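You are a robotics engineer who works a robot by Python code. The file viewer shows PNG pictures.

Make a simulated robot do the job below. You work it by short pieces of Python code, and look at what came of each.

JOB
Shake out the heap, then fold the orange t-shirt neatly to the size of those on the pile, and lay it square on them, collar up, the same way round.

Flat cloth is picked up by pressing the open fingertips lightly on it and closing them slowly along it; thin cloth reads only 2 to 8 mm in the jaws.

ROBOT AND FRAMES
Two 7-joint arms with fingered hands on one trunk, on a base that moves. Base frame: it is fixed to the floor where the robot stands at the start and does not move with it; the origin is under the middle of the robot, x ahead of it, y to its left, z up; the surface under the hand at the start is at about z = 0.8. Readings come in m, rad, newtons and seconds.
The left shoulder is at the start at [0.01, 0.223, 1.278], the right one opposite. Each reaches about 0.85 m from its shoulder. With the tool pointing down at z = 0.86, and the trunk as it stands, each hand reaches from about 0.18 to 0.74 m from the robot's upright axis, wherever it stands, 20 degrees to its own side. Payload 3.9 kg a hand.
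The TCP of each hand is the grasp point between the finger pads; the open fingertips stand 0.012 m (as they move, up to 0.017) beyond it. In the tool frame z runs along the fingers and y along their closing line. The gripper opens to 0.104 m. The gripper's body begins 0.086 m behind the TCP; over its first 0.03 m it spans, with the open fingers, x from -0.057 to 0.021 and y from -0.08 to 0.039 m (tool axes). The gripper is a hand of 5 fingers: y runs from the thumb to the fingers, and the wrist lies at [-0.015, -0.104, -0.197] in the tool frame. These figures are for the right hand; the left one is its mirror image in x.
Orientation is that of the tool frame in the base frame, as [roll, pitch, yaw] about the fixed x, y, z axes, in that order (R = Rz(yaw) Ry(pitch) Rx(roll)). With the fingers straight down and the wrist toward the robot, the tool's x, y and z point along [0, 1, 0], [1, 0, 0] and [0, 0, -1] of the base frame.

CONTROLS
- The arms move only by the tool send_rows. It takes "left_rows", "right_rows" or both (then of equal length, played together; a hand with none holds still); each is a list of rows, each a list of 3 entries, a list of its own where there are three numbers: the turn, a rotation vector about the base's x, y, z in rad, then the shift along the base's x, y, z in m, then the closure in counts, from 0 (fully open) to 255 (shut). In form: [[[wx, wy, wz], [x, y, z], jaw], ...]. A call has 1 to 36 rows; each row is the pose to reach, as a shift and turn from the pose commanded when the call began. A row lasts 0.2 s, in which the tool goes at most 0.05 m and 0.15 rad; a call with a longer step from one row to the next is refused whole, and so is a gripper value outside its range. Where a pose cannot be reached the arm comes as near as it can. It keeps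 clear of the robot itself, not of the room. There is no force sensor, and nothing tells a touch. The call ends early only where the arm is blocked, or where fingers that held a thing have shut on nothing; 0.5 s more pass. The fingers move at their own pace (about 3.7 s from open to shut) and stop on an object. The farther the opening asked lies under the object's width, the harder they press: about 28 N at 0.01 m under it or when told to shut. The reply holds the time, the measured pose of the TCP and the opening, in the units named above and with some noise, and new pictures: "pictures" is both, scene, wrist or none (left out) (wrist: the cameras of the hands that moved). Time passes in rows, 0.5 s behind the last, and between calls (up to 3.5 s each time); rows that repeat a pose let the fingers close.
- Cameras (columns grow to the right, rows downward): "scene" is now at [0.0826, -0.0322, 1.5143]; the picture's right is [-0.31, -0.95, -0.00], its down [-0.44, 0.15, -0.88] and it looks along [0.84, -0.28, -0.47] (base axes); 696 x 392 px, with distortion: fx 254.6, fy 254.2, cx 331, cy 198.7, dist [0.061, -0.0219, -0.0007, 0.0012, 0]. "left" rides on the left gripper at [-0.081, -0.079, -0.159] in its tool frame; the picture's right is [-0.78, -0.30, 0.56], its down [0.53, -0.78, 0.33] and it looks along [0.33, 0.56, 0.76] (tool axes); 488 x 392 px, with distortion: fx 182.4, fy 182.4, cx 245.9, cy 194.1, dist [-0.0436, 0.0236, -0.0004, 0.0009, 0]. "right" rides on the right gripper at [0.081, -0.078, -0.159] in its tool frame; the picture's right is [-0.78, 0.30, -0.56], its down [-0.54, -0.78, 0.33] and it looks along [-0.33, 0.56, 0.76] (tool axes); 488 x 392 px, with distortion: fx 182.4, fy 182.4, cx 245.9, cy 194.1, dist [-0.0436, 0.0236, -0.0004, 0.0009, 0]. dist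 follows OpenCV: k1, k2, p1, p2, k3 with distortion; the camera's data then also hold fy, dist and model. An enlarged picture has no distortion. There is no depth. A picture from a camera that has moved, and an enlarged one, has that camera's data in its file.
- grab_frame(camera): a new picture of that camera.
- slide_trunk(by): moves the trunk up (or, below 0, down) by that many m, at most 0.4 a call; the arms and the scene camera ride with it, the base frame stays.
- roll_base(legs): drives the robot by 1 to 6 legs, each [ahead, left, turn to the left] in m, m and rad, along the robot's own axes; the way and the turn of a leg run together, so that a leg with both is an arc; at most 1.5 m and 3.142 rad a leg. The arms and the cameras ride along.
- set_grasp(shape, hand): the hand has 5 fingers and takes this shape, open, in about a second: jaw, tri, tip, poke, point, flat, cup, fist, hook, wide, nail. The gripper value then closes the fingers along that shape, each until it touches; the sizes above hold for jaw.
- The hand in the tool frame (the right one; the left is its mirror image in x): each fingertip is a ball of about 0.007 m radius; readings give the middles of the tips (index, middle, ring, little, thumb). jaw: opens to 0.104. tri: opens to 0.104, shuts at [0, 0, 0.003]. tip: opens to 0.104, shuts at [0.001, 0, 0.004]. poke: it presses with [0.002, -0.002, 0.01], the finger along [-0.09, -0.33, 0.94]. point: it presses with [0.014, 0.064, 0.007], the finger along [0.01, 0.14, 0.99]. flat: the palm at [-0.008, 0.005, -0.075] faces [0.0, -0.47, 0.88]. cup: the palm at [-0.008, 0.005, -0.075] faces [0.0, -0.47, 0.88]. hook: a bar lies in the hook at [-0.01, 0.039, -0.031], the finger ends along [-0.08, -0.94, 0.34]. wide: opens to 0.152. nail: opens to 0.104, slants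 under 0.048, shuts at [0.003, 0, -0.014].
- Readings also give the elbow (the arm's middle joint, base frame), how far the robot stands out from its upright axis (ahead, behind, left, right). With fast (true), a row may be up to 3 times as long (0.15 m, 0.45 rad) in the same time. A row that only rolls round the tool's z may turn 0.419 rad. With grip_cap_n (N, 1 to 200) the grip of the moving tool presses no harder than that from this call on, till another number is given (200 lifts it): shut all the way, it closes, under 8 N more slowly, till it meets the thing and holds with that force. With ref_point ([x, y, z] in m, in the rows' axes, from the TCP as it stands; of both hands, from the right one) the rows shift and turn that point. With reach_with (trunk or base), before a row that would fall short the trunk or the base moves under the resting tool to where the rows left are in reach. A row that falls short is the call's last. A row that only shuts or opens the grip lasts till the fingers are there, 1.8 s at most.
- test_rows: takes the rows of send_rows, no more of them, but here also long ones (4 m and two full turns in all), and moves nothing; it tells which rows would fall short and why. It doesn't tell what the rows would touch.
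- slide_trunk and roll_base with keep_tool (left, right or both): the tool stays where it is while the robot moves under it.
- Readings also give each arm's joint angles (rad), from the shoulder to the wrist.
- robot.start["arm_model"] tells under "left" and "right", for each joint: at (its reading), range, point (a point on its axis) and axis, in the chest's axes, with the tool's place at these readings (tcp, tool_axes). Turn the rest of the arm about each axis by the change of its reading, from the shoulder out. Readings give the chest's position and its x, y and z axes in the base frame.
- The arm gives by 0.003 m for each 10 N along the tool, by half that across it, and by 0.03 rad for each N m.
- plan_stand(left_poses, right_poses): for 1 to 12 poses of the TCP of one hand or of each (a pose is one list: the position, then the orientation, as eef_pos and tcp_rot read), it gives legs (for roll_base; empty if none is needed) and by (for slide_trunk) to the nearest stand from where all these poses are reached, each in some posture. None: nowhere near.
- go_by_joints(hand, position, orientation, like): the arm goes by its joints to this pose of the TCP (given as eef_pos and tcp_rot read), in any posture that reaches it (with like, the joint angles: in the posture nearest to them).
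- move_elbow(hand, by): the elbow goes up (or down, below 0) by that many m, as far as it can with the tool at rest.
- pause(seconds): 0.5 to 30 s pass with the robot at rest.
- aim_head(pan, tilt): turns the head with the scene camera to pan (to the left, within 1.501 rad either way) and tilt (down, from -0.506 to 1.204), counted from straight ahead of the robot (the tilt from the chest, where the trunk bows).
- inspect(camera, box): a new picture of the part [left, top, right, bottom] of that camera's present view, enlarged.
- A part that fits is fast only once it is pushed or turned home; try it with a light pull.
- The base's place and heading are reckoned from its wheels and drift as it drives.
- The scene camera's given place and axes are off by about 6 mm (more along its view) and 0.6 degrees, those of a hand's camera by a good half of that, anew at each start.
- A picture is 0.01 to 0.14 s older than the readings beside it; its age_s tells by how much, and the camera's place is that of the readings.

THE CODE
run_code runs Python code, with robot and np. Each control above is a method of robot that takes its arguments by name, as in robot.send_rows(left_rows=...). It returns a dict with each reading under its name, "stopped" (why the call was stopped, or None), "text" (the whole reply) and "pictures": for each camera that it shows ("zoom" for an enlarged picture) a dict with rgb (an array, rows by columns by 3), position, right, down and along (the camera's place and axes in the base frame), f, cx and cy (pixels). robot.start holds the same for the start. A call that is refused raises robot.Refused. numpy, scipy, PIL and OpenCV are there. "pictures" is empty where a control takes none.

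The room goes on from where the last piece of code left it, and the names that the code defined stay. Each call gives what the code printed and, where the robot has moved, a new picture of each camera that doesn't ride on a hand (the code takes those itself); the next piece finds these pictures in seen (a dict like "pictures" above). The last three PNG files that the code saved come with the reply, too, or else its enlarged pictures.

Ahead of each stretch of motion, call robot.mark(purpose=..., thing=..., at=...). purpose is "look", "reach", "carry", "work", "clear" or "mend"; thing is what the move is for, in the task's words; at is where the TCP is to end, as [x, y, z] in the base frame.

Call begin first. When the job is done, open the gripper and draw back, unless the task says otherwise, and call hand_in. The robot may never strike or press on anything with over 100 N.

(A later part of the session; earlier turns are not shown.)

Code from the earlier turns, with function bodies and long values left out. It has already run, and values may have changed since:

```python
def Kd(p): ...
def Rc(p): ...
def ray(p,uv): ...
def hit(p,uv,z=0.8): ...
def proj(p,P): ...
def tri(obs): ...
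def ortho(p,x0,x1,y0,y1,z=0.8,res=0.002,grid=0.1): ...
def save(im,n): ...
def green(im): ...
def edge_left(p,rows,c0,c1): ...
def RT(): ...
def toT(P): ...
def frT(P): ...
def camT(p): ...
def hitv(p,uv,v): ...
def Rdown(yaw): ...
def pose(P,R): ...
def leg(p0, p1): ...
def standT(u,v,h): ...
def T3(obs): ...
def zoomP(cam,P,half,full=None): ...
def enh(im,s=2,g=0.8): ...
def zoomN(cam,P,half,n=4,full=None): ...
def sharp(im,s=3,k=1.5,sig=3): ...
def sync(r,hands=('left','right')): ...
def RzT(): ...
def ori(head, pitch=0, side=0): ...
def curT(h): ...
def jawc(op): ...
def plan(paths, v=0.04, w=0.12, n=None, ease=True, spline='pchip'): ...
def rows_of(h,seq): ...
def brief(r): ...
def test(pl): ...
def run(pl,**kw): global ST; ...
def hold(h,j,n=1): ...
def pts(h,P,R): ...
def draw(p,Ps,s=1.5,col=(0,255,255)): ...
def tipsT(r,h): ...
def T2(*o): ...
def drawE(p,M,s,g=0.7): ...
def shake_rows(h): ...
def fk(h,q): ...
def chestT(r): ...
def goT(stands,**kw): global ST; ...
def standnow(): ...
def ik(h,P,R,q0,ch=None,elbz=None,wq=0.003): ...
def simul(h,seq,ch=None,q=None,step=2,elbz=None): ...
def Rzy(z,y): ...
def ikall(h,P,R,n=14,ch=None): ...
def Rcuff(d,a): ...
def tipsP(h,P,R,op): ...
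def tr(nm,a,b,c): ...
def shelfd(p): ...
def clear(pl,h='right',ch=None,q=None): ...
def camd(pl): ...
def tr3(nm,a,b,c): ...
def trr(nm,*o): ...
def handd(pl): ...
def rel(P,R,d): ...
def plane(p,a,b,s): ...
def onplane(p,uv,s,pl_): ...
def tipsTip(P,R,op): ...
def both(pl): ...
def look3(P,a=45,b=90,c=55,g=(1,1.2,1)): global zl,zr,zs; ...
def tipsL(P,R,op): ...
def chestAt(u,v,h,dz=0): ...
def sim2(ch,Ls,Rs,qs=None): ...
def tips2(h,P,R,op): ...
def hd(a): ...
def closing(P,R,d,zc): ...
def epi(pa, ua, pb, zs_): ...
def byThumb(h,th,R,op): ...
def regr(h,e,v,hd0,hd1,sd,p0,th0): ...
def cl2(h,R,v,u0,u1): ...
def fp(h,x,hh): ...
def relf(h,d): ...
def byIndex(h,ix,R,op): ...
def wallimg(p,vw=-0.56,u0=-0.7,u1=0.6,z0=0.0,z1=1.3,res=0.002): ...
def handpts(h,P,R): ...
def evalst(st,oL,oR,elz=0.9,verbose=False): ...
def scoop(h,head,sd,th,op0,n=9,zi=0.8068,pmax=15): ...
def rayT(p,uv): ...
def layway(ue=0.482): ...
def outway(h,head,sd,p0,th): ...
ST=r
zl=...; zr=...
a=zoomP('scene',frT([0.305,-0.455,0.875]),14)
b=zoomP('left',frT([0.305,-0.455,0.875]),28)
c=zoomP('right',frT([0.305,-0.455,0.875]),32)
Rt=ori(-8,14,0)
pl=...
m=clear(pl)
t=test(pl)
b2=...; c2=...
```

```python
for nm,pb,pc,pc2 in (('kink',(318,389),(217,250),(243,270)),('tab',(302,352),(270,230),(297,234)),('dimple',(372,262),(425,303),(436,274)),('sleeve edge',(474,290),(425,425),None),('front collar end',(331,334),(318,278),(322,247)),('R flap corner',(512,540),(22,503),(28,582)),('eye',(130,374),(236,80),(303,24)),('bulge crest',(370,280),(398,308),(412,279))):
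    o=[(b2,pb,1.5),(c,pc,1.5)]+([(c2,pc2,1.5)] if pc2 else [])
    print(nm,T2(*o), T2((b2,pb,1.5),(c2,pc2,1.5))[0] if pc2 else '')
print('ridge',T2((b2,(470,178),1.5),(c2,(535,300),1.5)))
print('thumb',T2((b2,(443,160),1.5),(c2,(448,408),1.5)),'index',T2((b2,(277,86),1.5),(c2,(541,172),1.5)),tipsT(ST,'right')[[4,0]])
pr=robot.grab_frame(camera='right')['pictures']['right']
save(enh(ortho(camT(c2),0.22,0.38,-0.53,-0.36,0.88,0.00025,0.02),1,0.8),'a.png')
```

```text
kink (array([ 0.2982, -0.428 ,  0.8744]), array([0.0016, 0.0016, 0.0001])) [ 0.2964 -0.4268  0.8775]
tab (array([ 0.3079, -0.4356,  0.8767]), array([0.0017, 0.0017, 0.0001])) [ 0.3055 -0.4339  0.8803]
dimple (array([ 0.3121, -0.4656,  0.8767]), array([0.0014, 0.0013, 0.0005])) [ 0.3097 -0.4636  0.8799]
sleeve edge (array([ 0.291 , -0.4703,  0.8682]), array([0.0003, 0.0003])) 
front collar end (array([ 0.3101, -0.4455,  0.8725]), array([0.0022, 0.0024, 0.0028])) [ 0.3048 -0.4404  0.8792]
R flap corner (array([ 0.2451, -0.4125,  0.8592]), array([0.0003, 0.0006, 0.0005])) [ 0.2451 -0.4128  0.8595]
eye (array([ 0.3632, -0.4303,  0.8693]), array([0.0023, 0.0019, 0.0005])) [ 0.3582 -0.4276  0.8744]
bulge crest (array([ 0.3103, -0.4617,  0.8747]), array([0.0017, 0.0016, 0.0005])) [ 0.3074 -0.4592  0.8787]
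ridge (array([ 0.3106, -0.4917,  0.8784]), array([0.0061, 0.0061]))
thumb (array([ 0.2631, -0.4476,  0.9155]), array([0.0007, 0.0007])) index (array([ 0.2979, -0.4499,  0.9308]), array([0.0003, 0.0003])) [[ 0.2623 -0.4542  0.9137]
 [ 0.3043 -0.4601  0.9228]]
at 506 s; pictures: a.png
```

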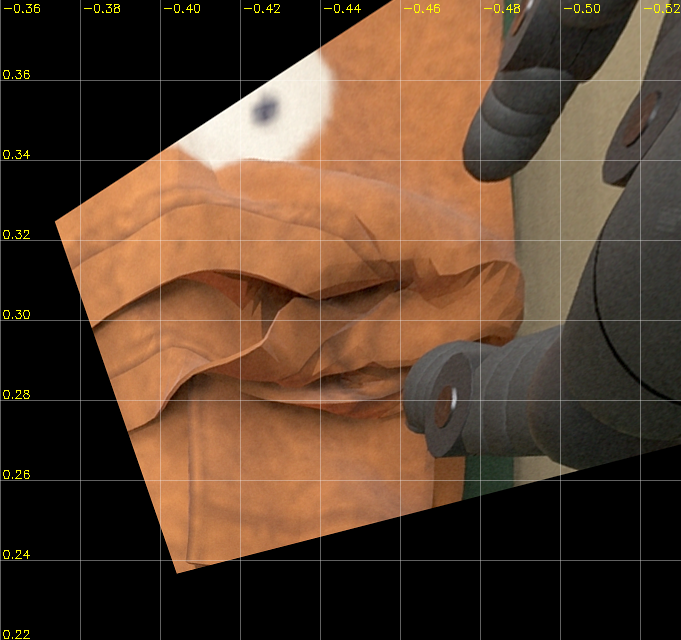

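```python
Rt=ori(-6,5,0); op=0.024
aR=byIndex('right',(0.3175,-0.4615,0.880),Rt,op); print(aR[0],tips2('right',aR[0],Rt,op))
pl=plan({'right':[(aR[0]+[0,0,0.022],Rt,aR[2]),aR]},v=0.013,w=0.08)
m=clear(pl); t=test(pl); print(t['text'][:60],camd(both(pl)))
if 'short' not in t['text'] and m[3]>0.10 and m[1]>0.085 and camd(both(pl))>0.068:
    r=run(pl); print(tipsT(r,'right')[[0,4]])
    a2=zoomP('scene',frT([0.31,-0.44,0.875]),20); save(enh(a2['rgb'],1,0.7),'a.png')
    b2=zoomP('left',frT([0.30,-0.45,0.88]),32); save(enh(b2['rgb'],1.5,0.7),'b.png')
    c2=zoomP('right',frT([0.30,-0.45,0.88]),48); save(enh(c2['rgb'],1.5,0.7),'c.png')
```

```text
[ 0.2984 -0.4595  0.8813] [[ 0.3175 -0.4615  0.88  ]
 [ 0.2798 -0.4575  0.8777]]
right shelf dist elbow/forearm/cam, wall dist elbow [0.291 0.129 0.156 0.123] last elbow [-0.09 -0.42  0.93]
6 rows: every row is in reach
every row is in reach
right fingertips at the last pose, as  0.17063525858273207
left T [ 0.1897 -0.2901  0.9122] open 0.0291 elbow [0.14 0.13 0.94] q [1.304, 0.209, -1.122, 1.805, 0.449, -1.36, 1.138]
right T [ 0.2983 -0.4605  0.8806] open 0.0264 elbow [-0.09 -0.42  0.94] q [1.222, 0.325, -0.417, 1.154, 0.618, -1.358, -0.017]
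t 507.4 stopped None chest [-0.273 -0.002  1.073] [-0.189, 0.202]
[[ 0.3185 -0.463   0.8788]
 [ 0.2781 -0.4589  0.876 ]]
at 507 s; pictures: scene, a.png, b.png, c.png
```

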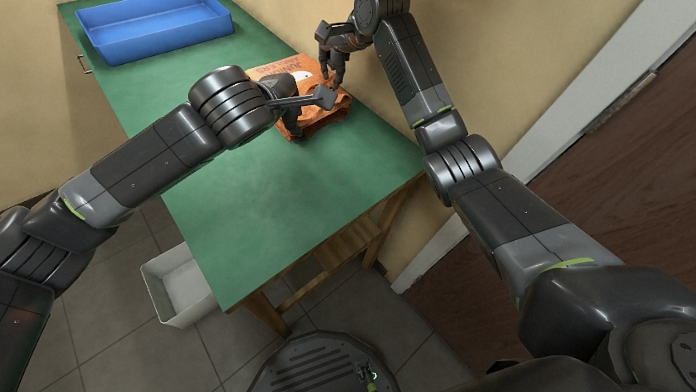

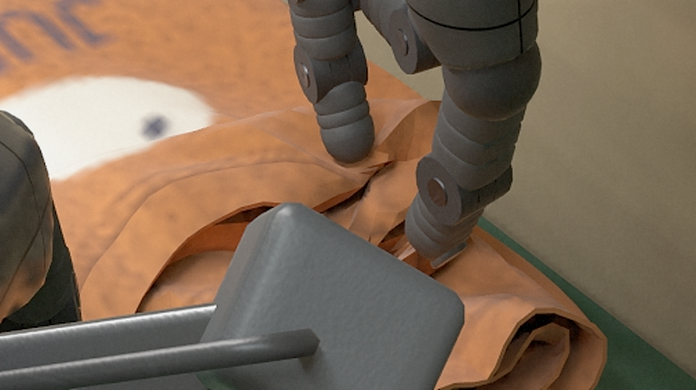

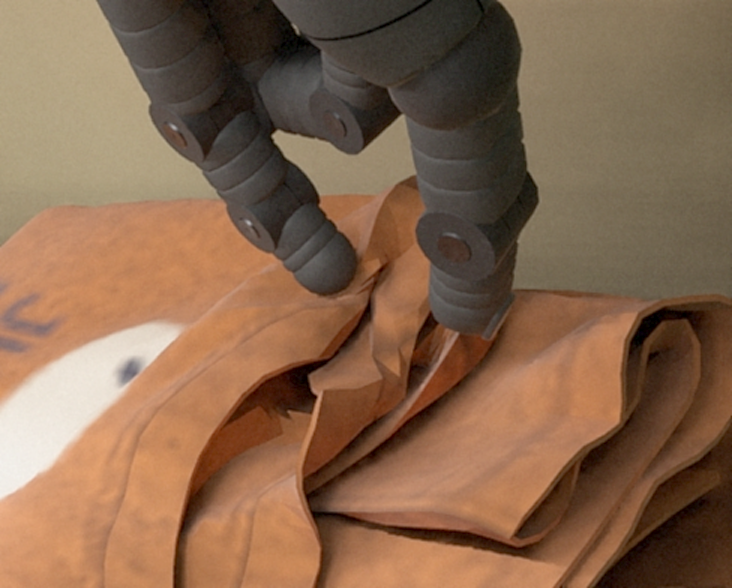

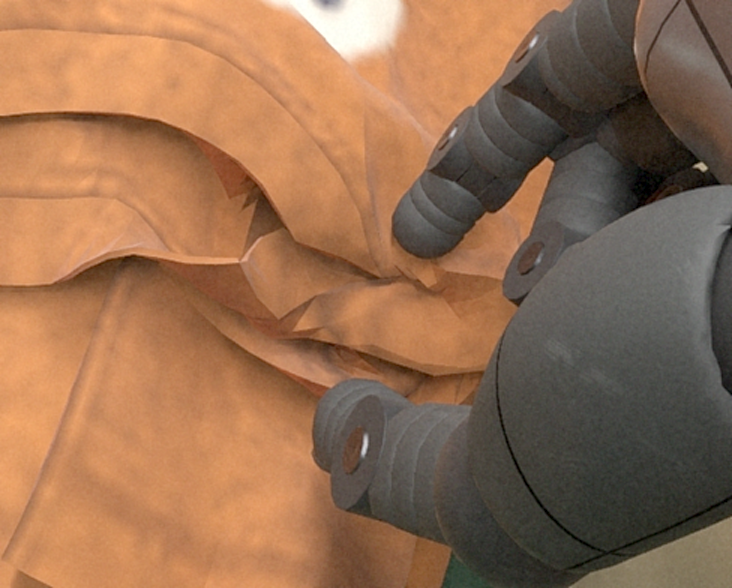

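```python
Rt=ori(-6,3,0); op=0.023
aR=byIndex('right',(0.319,-0.4405,0.8755),Rt,op); print(aR[0],tips2('right',aR[0],Rt,op))
P0=curT('right')[0]
pl=plan({'right':[(P0+[0.001,0.008,0.010],Rt,aR[2]),(aR[0]+[0,0,0.012],Rt,aR[2]),aR]},v=0.012,w=0.08)
m=clear(pl); t=test(pl); print(t['text'][:60],camd(both(pl)))
if 'short' not in t['text'] and m[3]>0.10 and m[1]>0.085 and camd(both(pl))>0.068:
    robot.mark(purpose='mend',thing='collar of the folded orange t-shirt',at=frT(aR[0]).tolist())
    r=run(pl); print(tipsT(r,'right')[[0,4]])
    a2=zoomP('scene',frT([0.31,-0.44,0.875]),20); save(enh(a2['rgb'],1,0.7),'a.png')
    b2=zoomP('left',frT([0.30,-0.44,0.88]),32); save(enh(b2['rgb'],1.5,0.7),'b.png')
    c2=zoomP('right',frT([0.30,-0.44,0.88]),48); save(enh(c2['rgb'],1.5,0.7),'c.png')
```

```text
[ 0.3005 -0.4386  0.8775] [[ 0.319  -0.4405  0.8755]
 [ 0.2822 -0.4366  0.8746]]
right shelf dist elbow/forearm/cam, wall dist elbow [0.292 0.137 0.161 0.134] last elbow [-0.08 -0.41  0.93]
5 rows: every row is in reach
every row is in reach
right fingertips at the last pose, as  0.19002663792832092
left T [ 0.1897 -0.2901  0.9122] open 0.0291 elbow [0.14 0.13 0.94] q [1.304, 0.209, -1.122, 1.805, 0.449, -1.361, 1.138]
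right T [ 0.3004 -0.4394  0.877 ] open 0.0251 elbow [-0.09 -0.41  0.93] q [1.223, 0.293, -0.443, 1.164, 0.592, -1.391, 0.024]
t 508.9 stopped None chest [-0.273 -0.002  1.073] [-0.189, 0.202]
[[ 0.3205 -0.4419  0.8746]
 [ 0.2813 -0.4371  0.8725]]
at 509 s; pictures: scene, a.png, b.png, c.png
```

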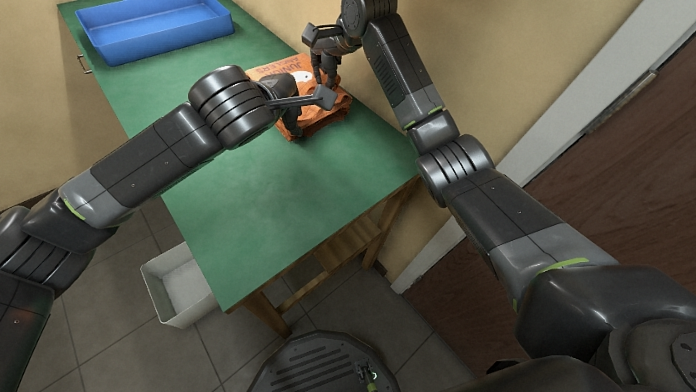

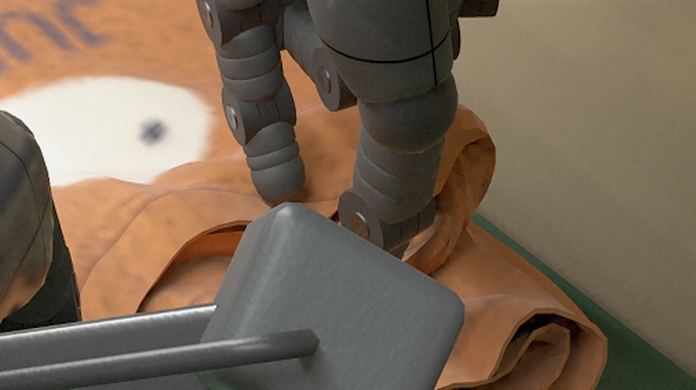

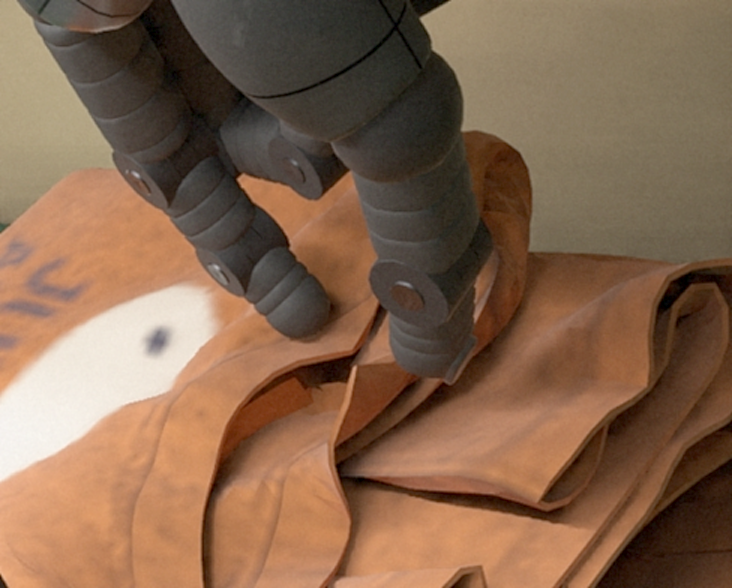

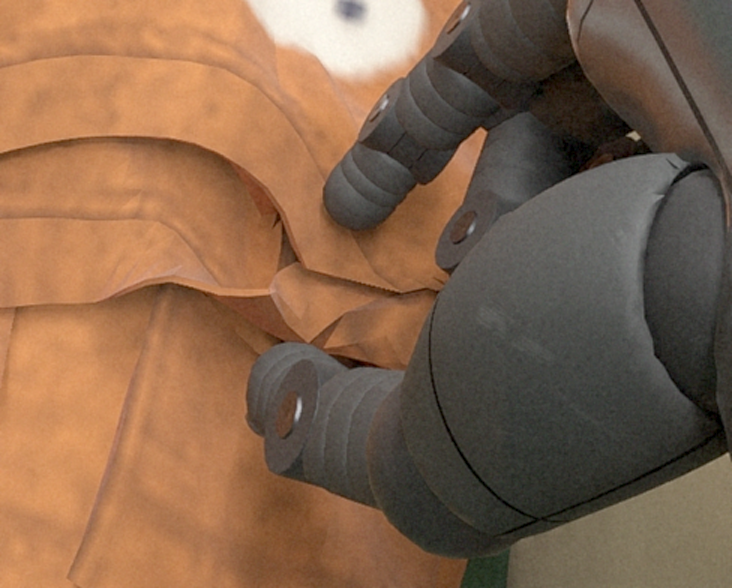

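```python
P=np.array(aR[0]); d=hd(-6)
rows=[(P-d*0.001,Rt,jawc(0.019)),(P-d*0.002,Rt,jawc(0.013)),(P-d*0.003,Rt,jawc(0.007)),(P-d*0.004,Rt,255),(P-d*0.004,Rt,255),
      (P+[-0.008,0,0.007],ori(-6,6,0),255),(P+[-0.018,0,0.013],ori(-6,11,0),255),(P+[-0.029,-0.001,0.014],ori(-6,16,0),255),(P+[-0.036,-0.002,0.012],ori(-6,20,0),255)]
pl={'right':rows}
m=clear(pl); t=test(pl); print(t['text'][:60],camd(both(pl)))
if 'short' not in t['text'] and m[3]>0.10 and m[1]>0.085 and camd(both(pl))>0.068:
    robot.mark(purpose='mend',thing='collar of the folded orange t-shirt',at=frT(rows[-1][0]).tolist())
    r=run(pl); print(tipsT(r,'right')[[0,4]])
    a2=zoomP('scene',frT([0.33,-0.42,0.875]),32); save(enh(a2['rgb'],1,0.7),'a.png')
    b2=zoomP('left',frT([0.28,-0.44,0.88]),40); save(enh(b2['rgb'],1.5,0.7),'b.png')
    c2=zoomP('right',frT([0.28,-0.43,0.88]),70); save(enh(c2['rgb'],1.5,0.7),'c.png')
```

```text
right shelf dist elbow/forearm/cam, wall dist elbow [0.302 0.15  0.17  0.124] last elbow [-0.15 -0.43  0.87]
9 rows: every row is in reach
every row is in reach
right fingertips at the last pose, as  0.13497649784510554
left T [ 0.1898 -0.2902  0.9122] open 0.0291 elbow [0.14 0.13 0.94] q [1.304, 0.209, -1.122, 1.803, 0.45, -1.36, 1.136]
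right T [ 0.2648 -0.4413  0.889 ] open 0.0 elbow [-0.15 -0.43  0.87] q [0.949, 0.421, -0.33, 1.587, 0.578, -1.223, 0.094]
t 512.8 stopped None chest [-0.273 -0.002  1.073] [-0.189, 0.202]
[[ 0.2615 -0.4371  0.8858]
 [ 0.2639 -0.4489  0.8892]]
at 513 s; pictures: scene, a.png, b.png, c.png
```

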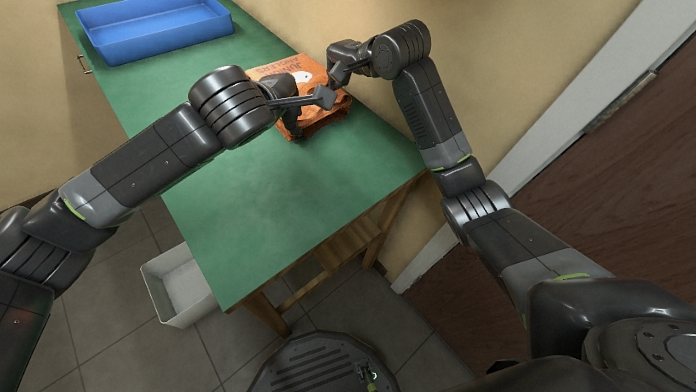

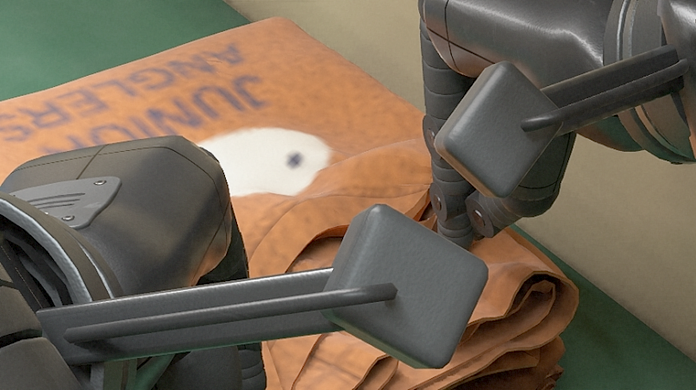

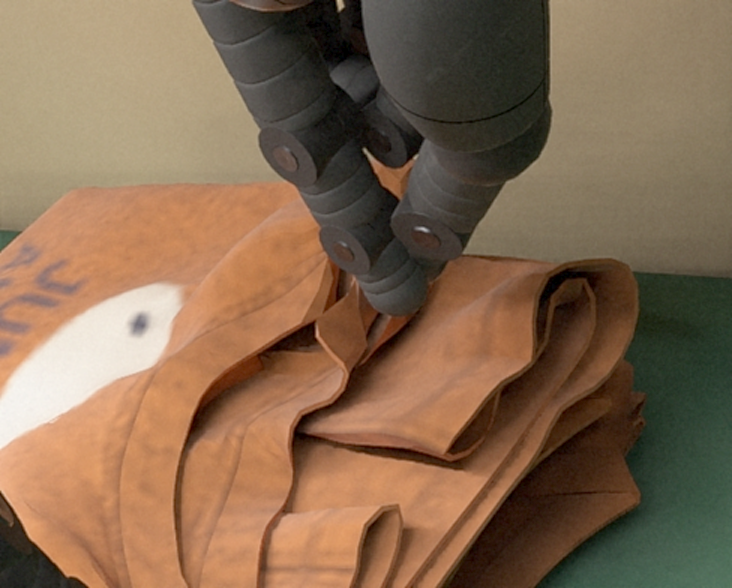

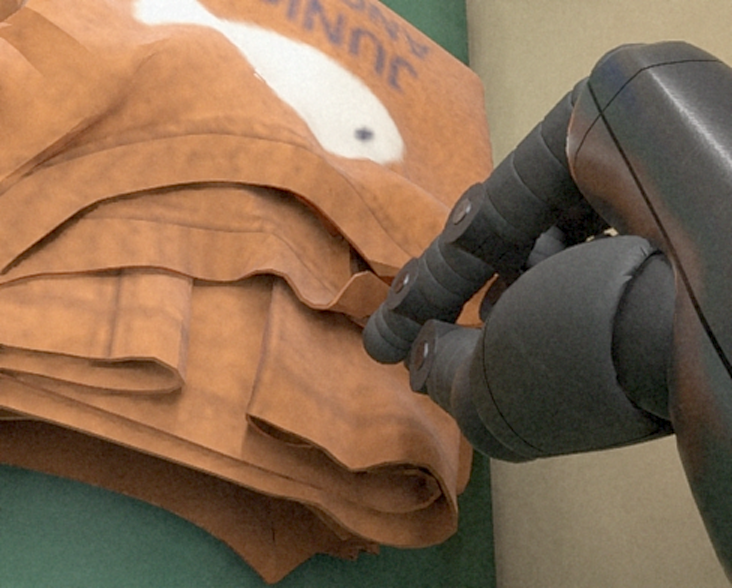

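```python
P=curT('right')[0]
pl=plan({'right':[(P+[0.004,0.003,0.016],ori(-6,16,0),jawc(0.014)),((0.292,-0.428,0.915),ori(-12,8,0),jawc(0.028))]},v=0.010,w=0.06)
m=clear(pl); t=test(pl); print(t['text'][:60],camd(both(pl)))
if 'short' not in t['text'] and m[3]>0.10 and m[1]>0.085 and camd(both(pl))>0.068:
    robot.mark(purpose='mend',thing='collar of the folded orange t-shirt',at=frT([0.292,-0.428,0.915]).tolist())
    r=run(pl); print(tipsT(r,'right')[[0,4]])
    b2=zoomP('left',frT([0.30,-0.43,0.88]),38); save(enh(b2['rgb'],1.5,0.7),'b.png')
    c2=zoomP('right',frT([0.30,-0.43,0.875]),52); save(enh(c2['rgb'],1.5,0.7),'c.png')
    pr=robot.grab_frame(camera='right')['pictures']['right']
    save(enh(ortho(camT(pr),0.2,0.5,-0.53,-0.27,0.87,0.0004,0.02),1,0.8),'a.png')
```

```text
right shelf dist elbow/forearm/cam, wall dist elbow [0.31  0.124 0.137 0.122] last elbow [-0.09 -0.41  0.93]
7 rows: every row is in reach
every row is in reach
right fingertips at the last pose, as  0.1344100371683058
left T [ 0.1897 -0.2901  0.9122] open 0.0291 elbow [0.14 0.13 0.94] q [1.304, 0.209, -1.122, 1.805, 0.449, -1.36, 1.138]
right T [ 0.2918 -0.4289  0.9148] open 0.0269 elbow [-0.09 -0.41  0.93] q [1.201, 0.302, -0.429, 1.344, 0.497, -1.454, 0.192]
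t 515.2 stopped None chest [-0.273 -0.002  1.073] [-0.189, 0.202]
[[ 0.3126 -0.4331  0.9139]
 [ 0.2705 -0.4251  0.9083]]
at 515 s; pictures: scene, b.png, c.png, a.png
```

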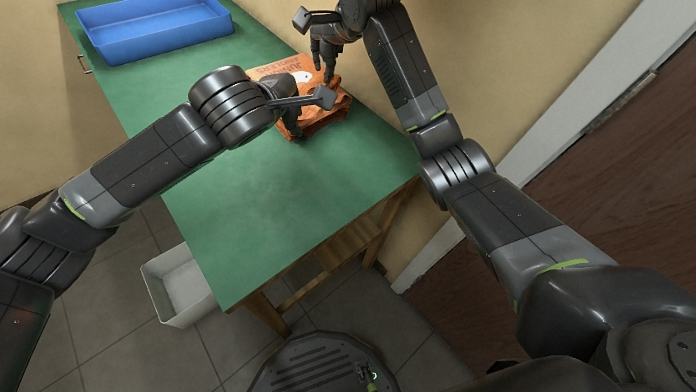

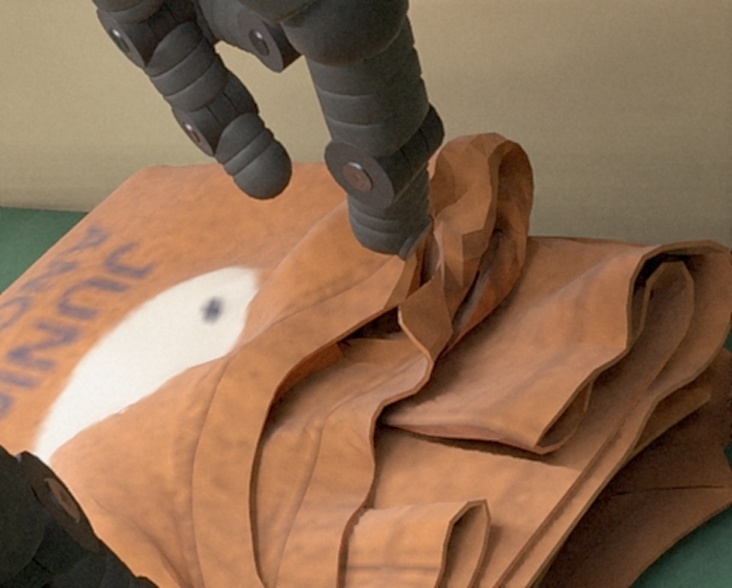

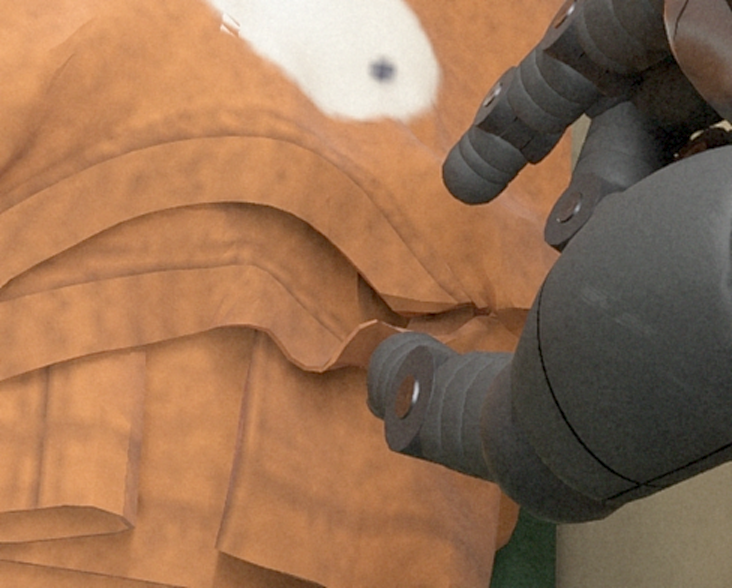

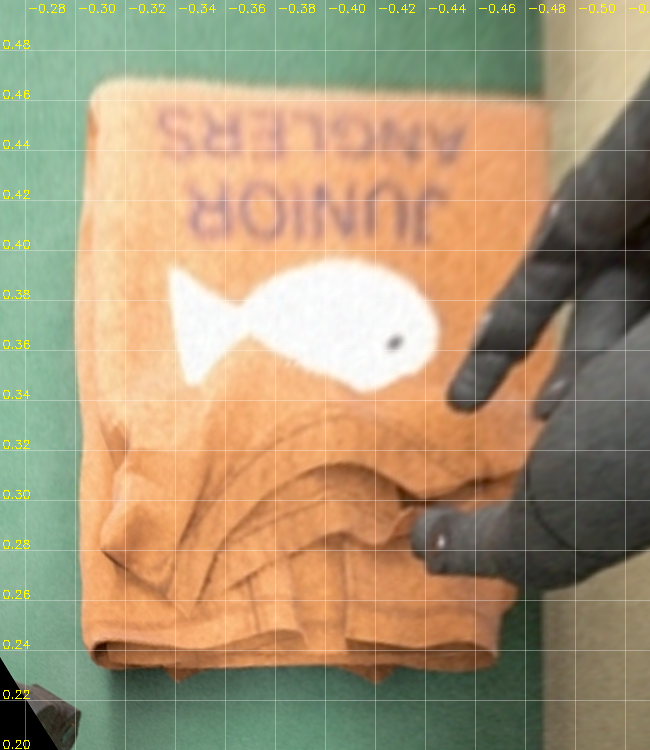

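```python
print('front corner',T2((b2,(405,298),1.5),(c2,(400,313),1.5)))
print('back seam kink',T2((b2,(326,422),1.5),(c2,(252,266),1.5)))
print('back edge kink',T2((b2,(382,405),1.5),(c2,(248,326),1.5)))
print('back edge low',T2((b2,(430,378),1.5),(c2,(320,371),1.5)))
print('tab',T2((b2,(399,306),1.5),(c2,(377,320),1.5)))
print('dimple',T2((b2,(432,228),1.5),(c2,(487,310),1.5)))
# front neckband edge: match curves by epipolar search
cb=np.array([(262,440),(268,415),(280,385),(305,358),(340,338),(375,318),(405,298)],float)/1.5
from scipy.interpolate import interp1d
fb=interp1d(np.linspace(0,1,len(cb)),cb,axis=0)
for uv in [(230,202),(280,208),(320,235),(350,263),(375,290)]:
    best=min((T2((b2,fb(t_),1),(c2,uv,1.5)) for t_ in np.linspace(0,1,120)),key=lambda x:x[1].sum()); print(uv,best)
print('thumb',T2((b2,(385,225),1.5),(c2,(408,372),1.5)),'index',T2((b2,(261,170),1.5),(c2,(474,173),1.5)))
```

```text
front corner (array([ 0.2985, -0.4395,  0.8732]), array([0.0003, 0.0003]))
back seam kink (array([ 0.304 , -0.4066,  0.8617]), array([0.0004, 0.0004]))
back edge kink (array([ 0.2879, -0.4092,  0.8656]), array([0.0022, 0.0022]))
back edge low (array([ 0.2855, -0.4268,  0.8612]), array([0.0006, 0.0006]))
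tab (array([ 0.2935, -0.4323,  0.8767]), array([0.0008, 0.0008]))
dimple (array([ 0.304 , -0.4608,  0.8774]), array([0.0005, 0.0005]))
(230, 202) (array([ 0.3135, -0.3967,  0.8681]), array([0., 0.]))
(280, 208) (array([ 0.3138, -0.4065,  0.8725]), array([0., 0.]))
(320, 235) (array([ 0.3098, -0.4161,  0.8744]), array([0., 0.]))
(350, 263) (array([ 0.3063, -0.425 ,  0.8733]), array([0., 0.]))
(375, 290) (array([ 0.302 , -0.4322,  0.8732]), array([0., 0.]))
thumb (array([ 0.271 , -0.4208,  0.9104]), array([0.0006, 0.0006])) index (array([ 0.3091, -0.4258,  0.9199]), array([0.0008, 0.0008]))
at 515 s; pictures: none, as the robot has not moved
```

```python
Rt=ori(-16,28,0)
W=[byThumb('right',(0.287,-0.418,0.888),ori(-15,22,0),0.024),byThumb('right',(0.293,-0.419,0.869),Rt,0.024),byThumb('right',(0.314,-0.425,0.8675),Rt,0.024)]
pl=plan({'right':W},v=0.011,w=0.08)
m=clear(pl); t=test(pl); print(t['text'][:60],camd(both(pl)))
if 'short' not in t['text'] and m[3]>0.10 and m[1]>0.085 and camd(both(pl))>0.068:
    robot.mark(purpose='mend',thing='collar of the folded orange t-shirt',at=frT(W[-1][0]).tolist())
    r=run(pl); print(tipsT(r,'right')[[0,4]])
    a2=zoomP('scene',frT([0.32,-0.43,0.875]),20); save(enh(a2['rgb'],1,0.7),'a.png')
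    b2=zoomP('left',frT([0.31,-0.43,0.875]),30); save(enh(b2['rgb'],1.5,0.7),'b.png')
    c2=zoomP('right',frT([0.31,-0.425,0.875]),45); save(enh(c2['rgb'],1.5,0.7),'c.png')
```

```text
right shelf dist elbow/forearm/cam, wall dist elbow [0.318 0.13  0.141 0.14 ] last elbow [-0.12 -0.39  0.87]
9 rows: every row is in reach
every row is in reach
right fingertips at the last pose, as  0.15295669683669388
left T [ 0.1894 -0.2905  0.9121] open 0.0291 elbow [0.14 0.13 0.95] q [1.304, 0.208, -1.122, 1.803, 0.449, -1.36, 1.138]
right T [ 0.3291 -0.4298  0.8779] open 0.0251 elbow [-0.13 -0.39  0.87] q [0.976, 0.288, -0.424, 1.44, 0.243, -1.011, 0.33]
t 517.7 stopped None chest [-0.273 -0.002  1.073] [-0.189, 0.202]
[[ 0.3486 -0.4352  0.8844]
 [ 0.3125 -0.4248  0.8655]]
at 519 s; pictures: scene, a.png, b.png, c.png
```

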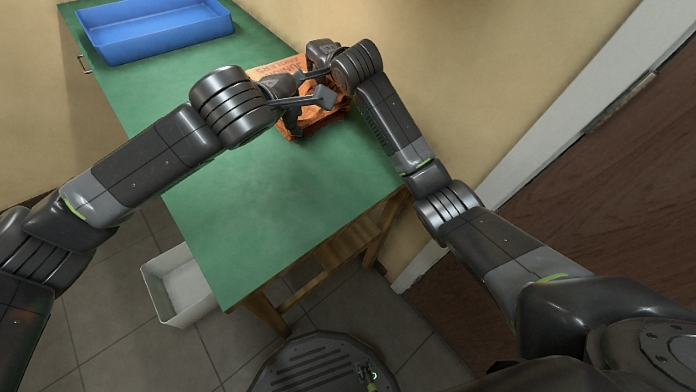

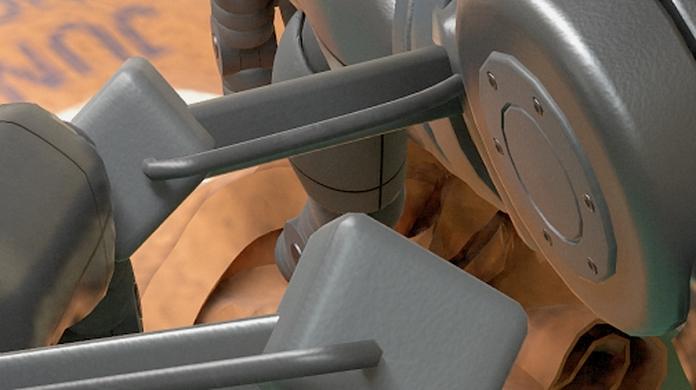

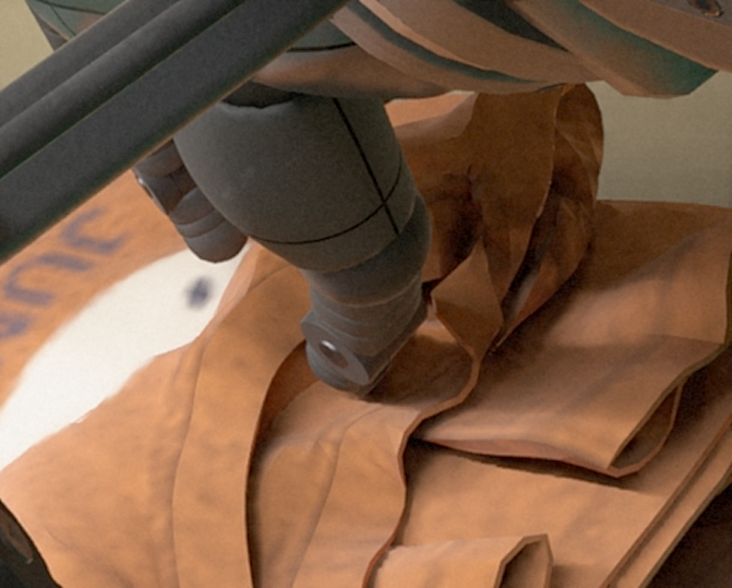

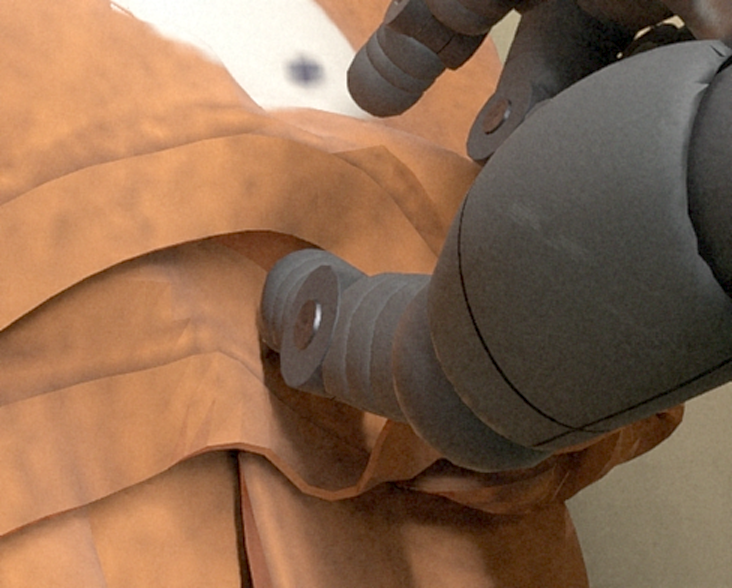

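```python
th=np.array([0.314,-0.425,0.8665])
rows=[byThumb('right',th,ori(-16,p,0),op) for p,op in ((24,0.020),(22,0.014),(22,0.008))]
P,R,_=byThumb('right',th+[0,0,0.001],ori(-16,24,0),0.003)
rows+=[(P,R,255),(P,R,255),(P,R,255),(P+[-0.006,0,0.008],R,255),(P+[-0.016,0,0.018],R,255)]
pl={'right':rows}
r=run(pl,grip_cap_n=12); print(tipsT(r,'right')[[0,4]])
a2=zoomP('scene',frT([0.31,-0.43,0.885]),22); save(enh(a2['rgb'],1,0.7),'a.png')
b2=zoomP('left',frT([0.30,-0.43,0.885]),34); save(enh(b2['rgb'],1.5,0.7),'b.png')
c2=zoomP('right',frT([0.30,-0.425,0.885]),52); save(enh(c2['rgb'],1.5,0.7),'c.png')
```

```text
left T [ 0.1896 -0.2904  0.912 ] open 0.0291 elbow [0.14 0.13 0.95] q [1.304, 0.208, -1.122, 1.803, 0.449, -1.36, 1.138]
right T [ 0.3043 -0.4273  0.8902] open 0.0 elbow [-0.13 -0.4   0.87] q [0.984, 0.318, -0.414, 1.527, 0.293, -1.166, 0.325]
t 521.1 stopped None chest [-0.273 -0.002  1.073] [-0.189, 0.202]
[[ 0.3107 -0.4281  0.8876]
 [ 0.2979 -0.4258  0.8829]]
at 521 s; pictures: scene, a.png, b.png, c.png
```

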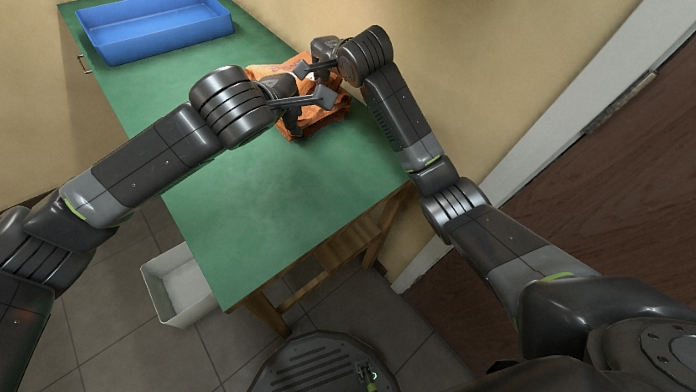

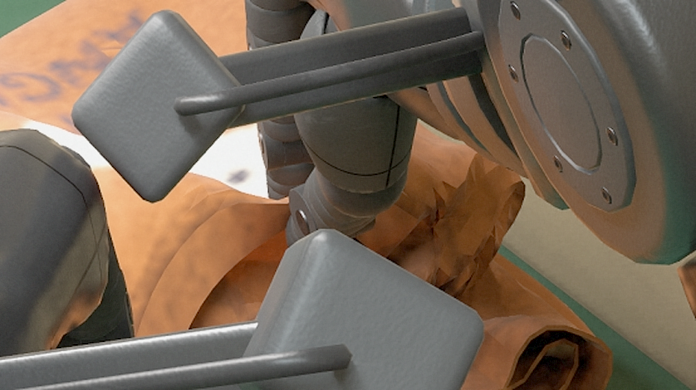

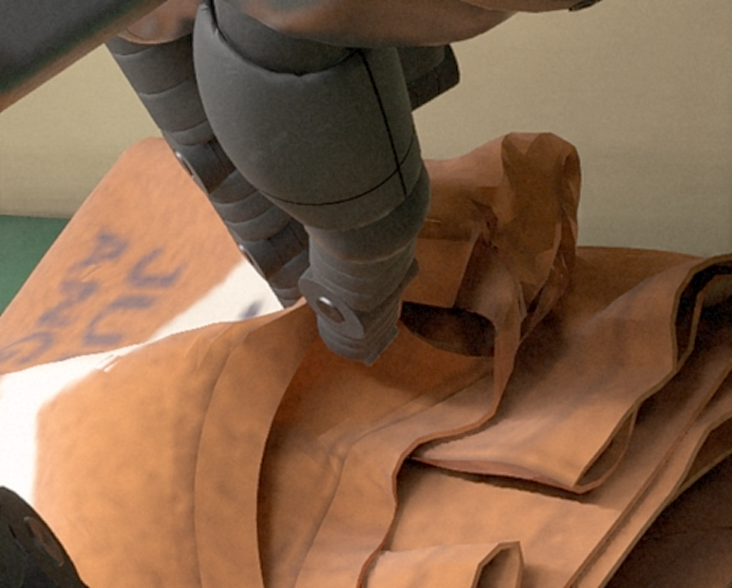

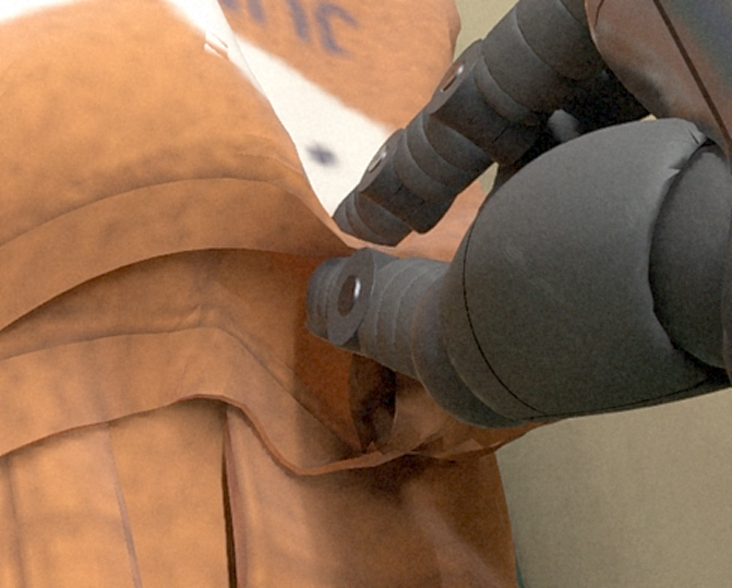

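```python
pl=plan({'right':[((0.299,-0.428,0.93),ori(-14,32,0),255)]},v=0.012,w=0.06)
m=clear(pl); t=test(pl); print(t['text'][:60],camd(both(pl)))
if 'short' not in t['text'] and m[3]>0.10 and m[1]>0.085 and camd(both(pl))>0.068:
    robot.mark(purpose='mend',thing='collar of the folded orange t-shirt',at=frT([0.299,-0.428,0.93]).tolist())
    r=run(pl)
    a2=zoomP('scene',frT([0.31,-0.43,0.895]),26); save(enh(a2['rgb'],1,0.7),'a.png')
    b2=zoomP('left',frT([0.30,-0.43,0.895]),40); save(enh(b2['rgb'],1.5,0.7),'b.png')
    c2=zoomP('right',frT([0.30,-0.425,0.895]),62); save(enh(c2['rgb'],1.5,0.7),'c.png')
```

```text
right shelf dist elbow/forearm/cam, wall dist elbow [0.376 0.178 0.17  0.14 ] last elbow [-0.14 -0.41  0.87]
5 rows: every row is in reach
every row is in reach
right fingertips at the last pose, as  0.1314267375937056
left T [ 0.1896 -0.2905  0.912 ] open 0.0291 elbow [0.14 0.13 0.95] q [1.304, 0.208, -1.122, 1.803, 0.449, -1.36, 1.138]
right T [ 0.299  -0.4291  0.9296] open 0.0 elbow [-0.14 -0.41  0.87] q [0.956, 0.354, -0.379, 1.63, 0.302, -1.089, 0.311]
t 522.9 stopped None chest [-0.273 -0.002  1.073] [-0.189, 0.202]
at 523 s; pictures: scene, a.png, b.png, c.png
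```

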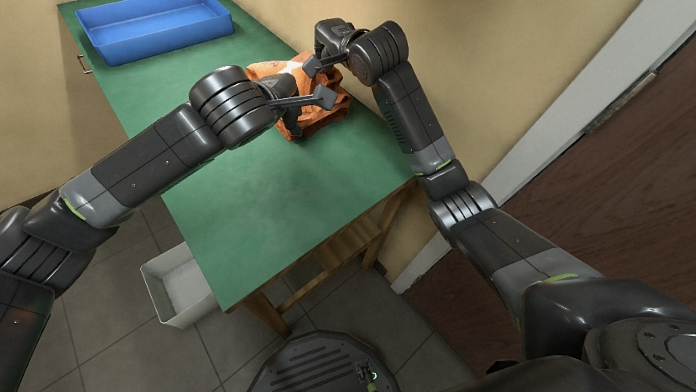

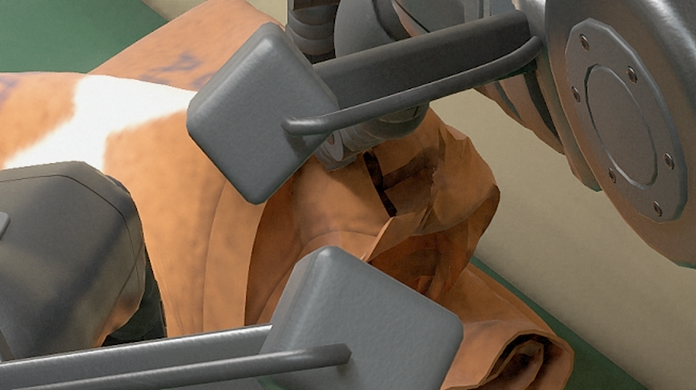

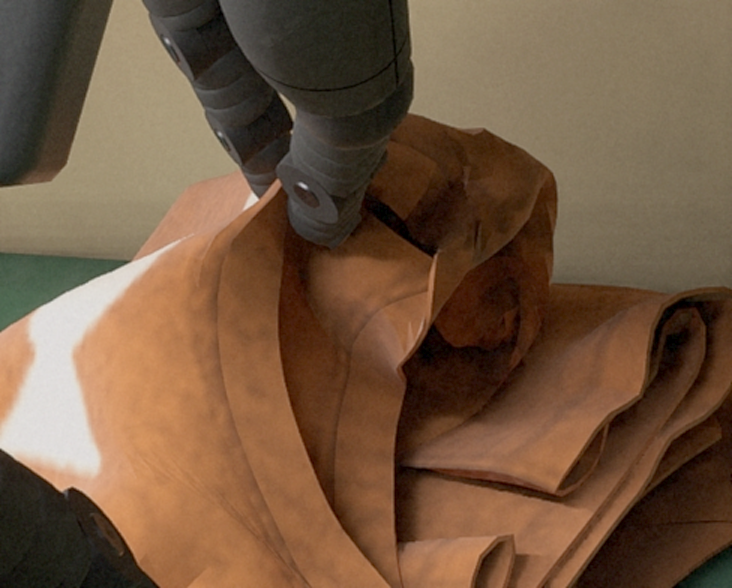

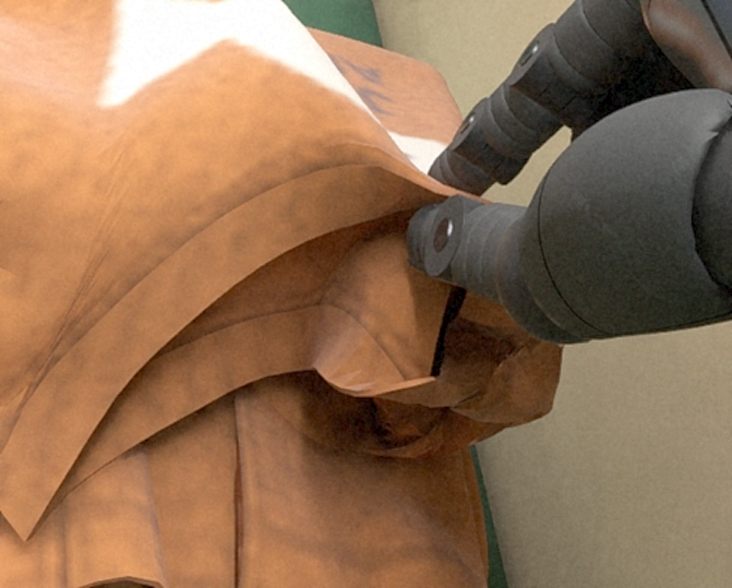

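```python
print('tab',T2((b2,(436,253),1.5),(c2,(434,378),1.5)))
print('tip',T2((b2,(364,197),1.5),(c2,(455,287),1.5)))
print('back edge kink',T2((b2,(402,373),1.5),(c2,(314,368),1.5)))
print('back seam kink',T2((b2,(350,350),1.5),(c2,(322,305),1.5)))
print('shoulder corner',T2((b2,(555,180),1.5),(c2,(552,410),1.5)))
print('HPS L',toT(hit(c2,(27/1.5,542/1.5),0.857)))
def bodypts(h,P,R):
    s_=1 if h=='right' else -1
    X=[]
    for zz_ in (-0.03,-0.06,-0.09,-0.12):
        X+=[[0.0,0.02,zz_],[-0.04 if zz_<-0.05 else 0,0.02,zz_],[0.0,-0.045 if zz_<-0.05 else -0.025,zz_]]
    X+=[[-0.015,-0.06,-0.14],[-0.015,-0.104,-0.197],[0.081,-0.079,-0.159],[0.04,-0.09,-0.175]]
    return np.array(P)+R.apply(np.array(X)*[s_,1,1])
def gap(a,b):
    A=bodypts('left',*a[:2]);B=bodypts('right',*b[:2]); D=np.linalg.norm(A[:,None]-B[None],axis=2); i,j=np.unravel_index(D.argmin(),D.shape); return round(float(D.min()),3),int(i),int(j)
PR_=curT('right')[0]
for oR in [(-14,32,0),(0,15,0),(5,15,5),(10,20,5)]:
    for oL in [(-50,35,-10),(-60,35,-10),(-50,45,-15),(-65,45,0)]:
        RL_=ori(*oL); PL_=np.array([0.28,-0.405,0.868]); q,e,el=ik('left',PL_,RL_,np.array(ST['left_joint angles']))
        print(oR,oL,gap((PL_,RL_),(PR_,ori(*oR))),round(camd({'left':[(PL_,RL_)],'right':[(PR_,ori(*oR))]}),3),'err %.3f q4 %.2f'%(e,q[3]),el.round(2))
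```

```text
tab (array([ 0.2653, -0.4239,  0.9126]), array([0.0015, 0.0015]))
tip (array([ 0.2717, -0.417 ,  0.9311]), array([0.0022, 0.0022]))
back edge kink (array([ 0.2829, -0.4148,  0.885 ]), array([0.0011, 0.0011]))
back seam kink (array([ 0.2927, -0.4117,  0.8938]), array([0.0008, 0.0008]))
shoulder corner (array([ 0.286 , -0.4884,  0.8872]), array([0.0003, 0.0003]))
HPS L [[ 0.2554 -0.369   0.857 ]]
(-14, 32, 0) (-50, 35, -10) (0.039, 3, 2) 0.071 err 0.000 q4 1.15 [0.12 0.07 0.94]
(-14, 32, 0) (-60, 35, -10) (0.041, 3, 2) 0.067 err 0.000 q4 1.07 [0.14 0.08 0.97]
(-14, 32, 0) (-50, 45, -15) (0.05, 3, 2) 0.097 err 0.000 q4 1.16 [0.11 0.08 0.9 ]
(-14, 32, 0) (-65, 45, 0) (0.044, 3, 2) 0.108 err 0.000 q4 1.15 [0.13 0.09 0.93]
(0, 15, 0) (-50, 35, -10) (0.051, 3, 2) 0.115 err 0.000 q4 1.15 [0.12 0.07 0.94]
(0, 15, 0) (-60, 35, -10) (0.052, 3, 2) 0.119 err 0.000 q4 1.07 [0.14 0.08 0.97]
(0, 15, 0) (-50, 45, -15) (0.062, 0, 2) 0.146 err 0.000 q4 1.16 [0.11 0.08 0.9 ]
(0, 15, 0) (-65, 45, 0) (0.056, 3, 2) 0.158 err 0.000 q4 1.15 [0.13 0.09 0.93]
(5, 15, 5) (-50, 35, -10) (0.055, 3, 2) 0.128 err 0.000 q4 1.15 [0.12 0.07 0.94]
(5, 15, 5) (-60, 35, -10) (0.056, 3, 2) 0.136 err 0.000 q4 1.07 [0.14 0.08 0.97]
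(5, 15, 5) (-50, 45, -15) (0.064, 0, 2) 0.161 err 0.000 q4 1.16 [0.11 0.08 0.9 ]
(5, 15, 5) (-65, 45, 0) (0.061, 3, 2) 0.172 err 0.000 q4 1.15 [0.13 0.09 0.93]
(10, 20, 5) (-50, 35, -10) (0.057, 3, 2) 0.122 err 0.000 q4 1.15 [0.12 0.07 0.94]
(10, 20, 5) (-60, 35, -10) (0.058, 3, 2) 0.135 err 0.000 q4 1.07 [0.14 0.08 0.97]
(10, 20, 5) (-50, 45, -15) (0.064, 0, 2) 0.156 err 0.000 q4 1.16 [0.11 0.08 0.9 ]
(10, 20, 5) (-65, 45, 0) (0.061, 0, 2) 0.168 err 0.000 q4 1.15 [0.13 0.09 0.93]
at 523 s; pictures: none, as the robot has not moved
```

```python
Rt=ori(-14,22,0)
P1=np.array([0.303,-0.425,0.880])
pl=plan({'right':[(P1,Rt,255)]},v=0.014,w=0.06)
t0=tips2('right',P1,Rt,0.0)[1]
pl['right']+=[byThumb('right',t0+[-0.003,0,0],Rt,0.006),byThumb('right',t0+[-0.008,0.001,0],Rt,0.012),byThumb('right',t0+[-0.016,0.003,0.002],Rt,0.018),byThumb('right',t0+[-0.025,0.005,0.010],ori(-14,17,0),0.022),byThumb('right',t0+[-0.030,0.007,0.022],ori(-14,11,0),0.026),byThumb('right',t0+[-0.032,0.008,0.032],ori(-14,5,0),0.030)]
m=clear(pl); t=test(pl); print(t['text'][:60],camd(both(pl)))
if 'short' not in t['text'] and m[3]>0.10 and m[1]>0.085 and camd(both(pl))>0.068:
    robot.mark(purpose='mend',thing='collar of the folded orange t-shirt',at=frT(P1).tolist())
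    r=run(pl); print(tipsT(r,'right')[[0,4]])
    b2=zoomP('left',frT([0.30,-0.43,0.875]),36); save(enh(b2['rgb'],1.5,0.6),'b.png')
    c2=zoomP('right',frT([0.30,-0.43,0.875]),48); save(enh(c2['rgb'],1.5,0.6),'c.png')
    pr=robot.grab_frame(camera='right')['pictures']['right']
    save(enh(ortho(camT(pr),0.2,0.5,-0.53,-0.27,0.87,0.0004,0.02),1,0.8),'a.png')
```

```text
right shelf dist elbow/forearm/cam, wall dist elbow [0.307 0.121 0.133 0.141] last elbow [-0.09 -0.41  0.93]
12 rows: every row is in reach
every row is in reach
right fingertips at the last pose, as  0.13391313158972448
left T [ 0.1893 -0.2905  0.912 ] open 0.0291 elbow [0.14 0.13 0.95] q [1.306, 0.208, -1.122, 1.805, 0.45, -1.363, 1.138]
right T [ 0.2866 -0.4216  0.9111] open 0.0326 elbow [-0.09 -0.41  0.93] q [1.216, 0.291, -0.454, 1.34, 0.483, -1.513, 0.246]
t 526.0 stopped None chest [-0.272 -0.002  1.072] [-0.189, 0.202]
[[ 0.3096 -0.4273  0.9088]
 [ 0.2643 -0.4163  0.9065]]
at 526 s; pictures: scene, b.png, c.png, a.png
```

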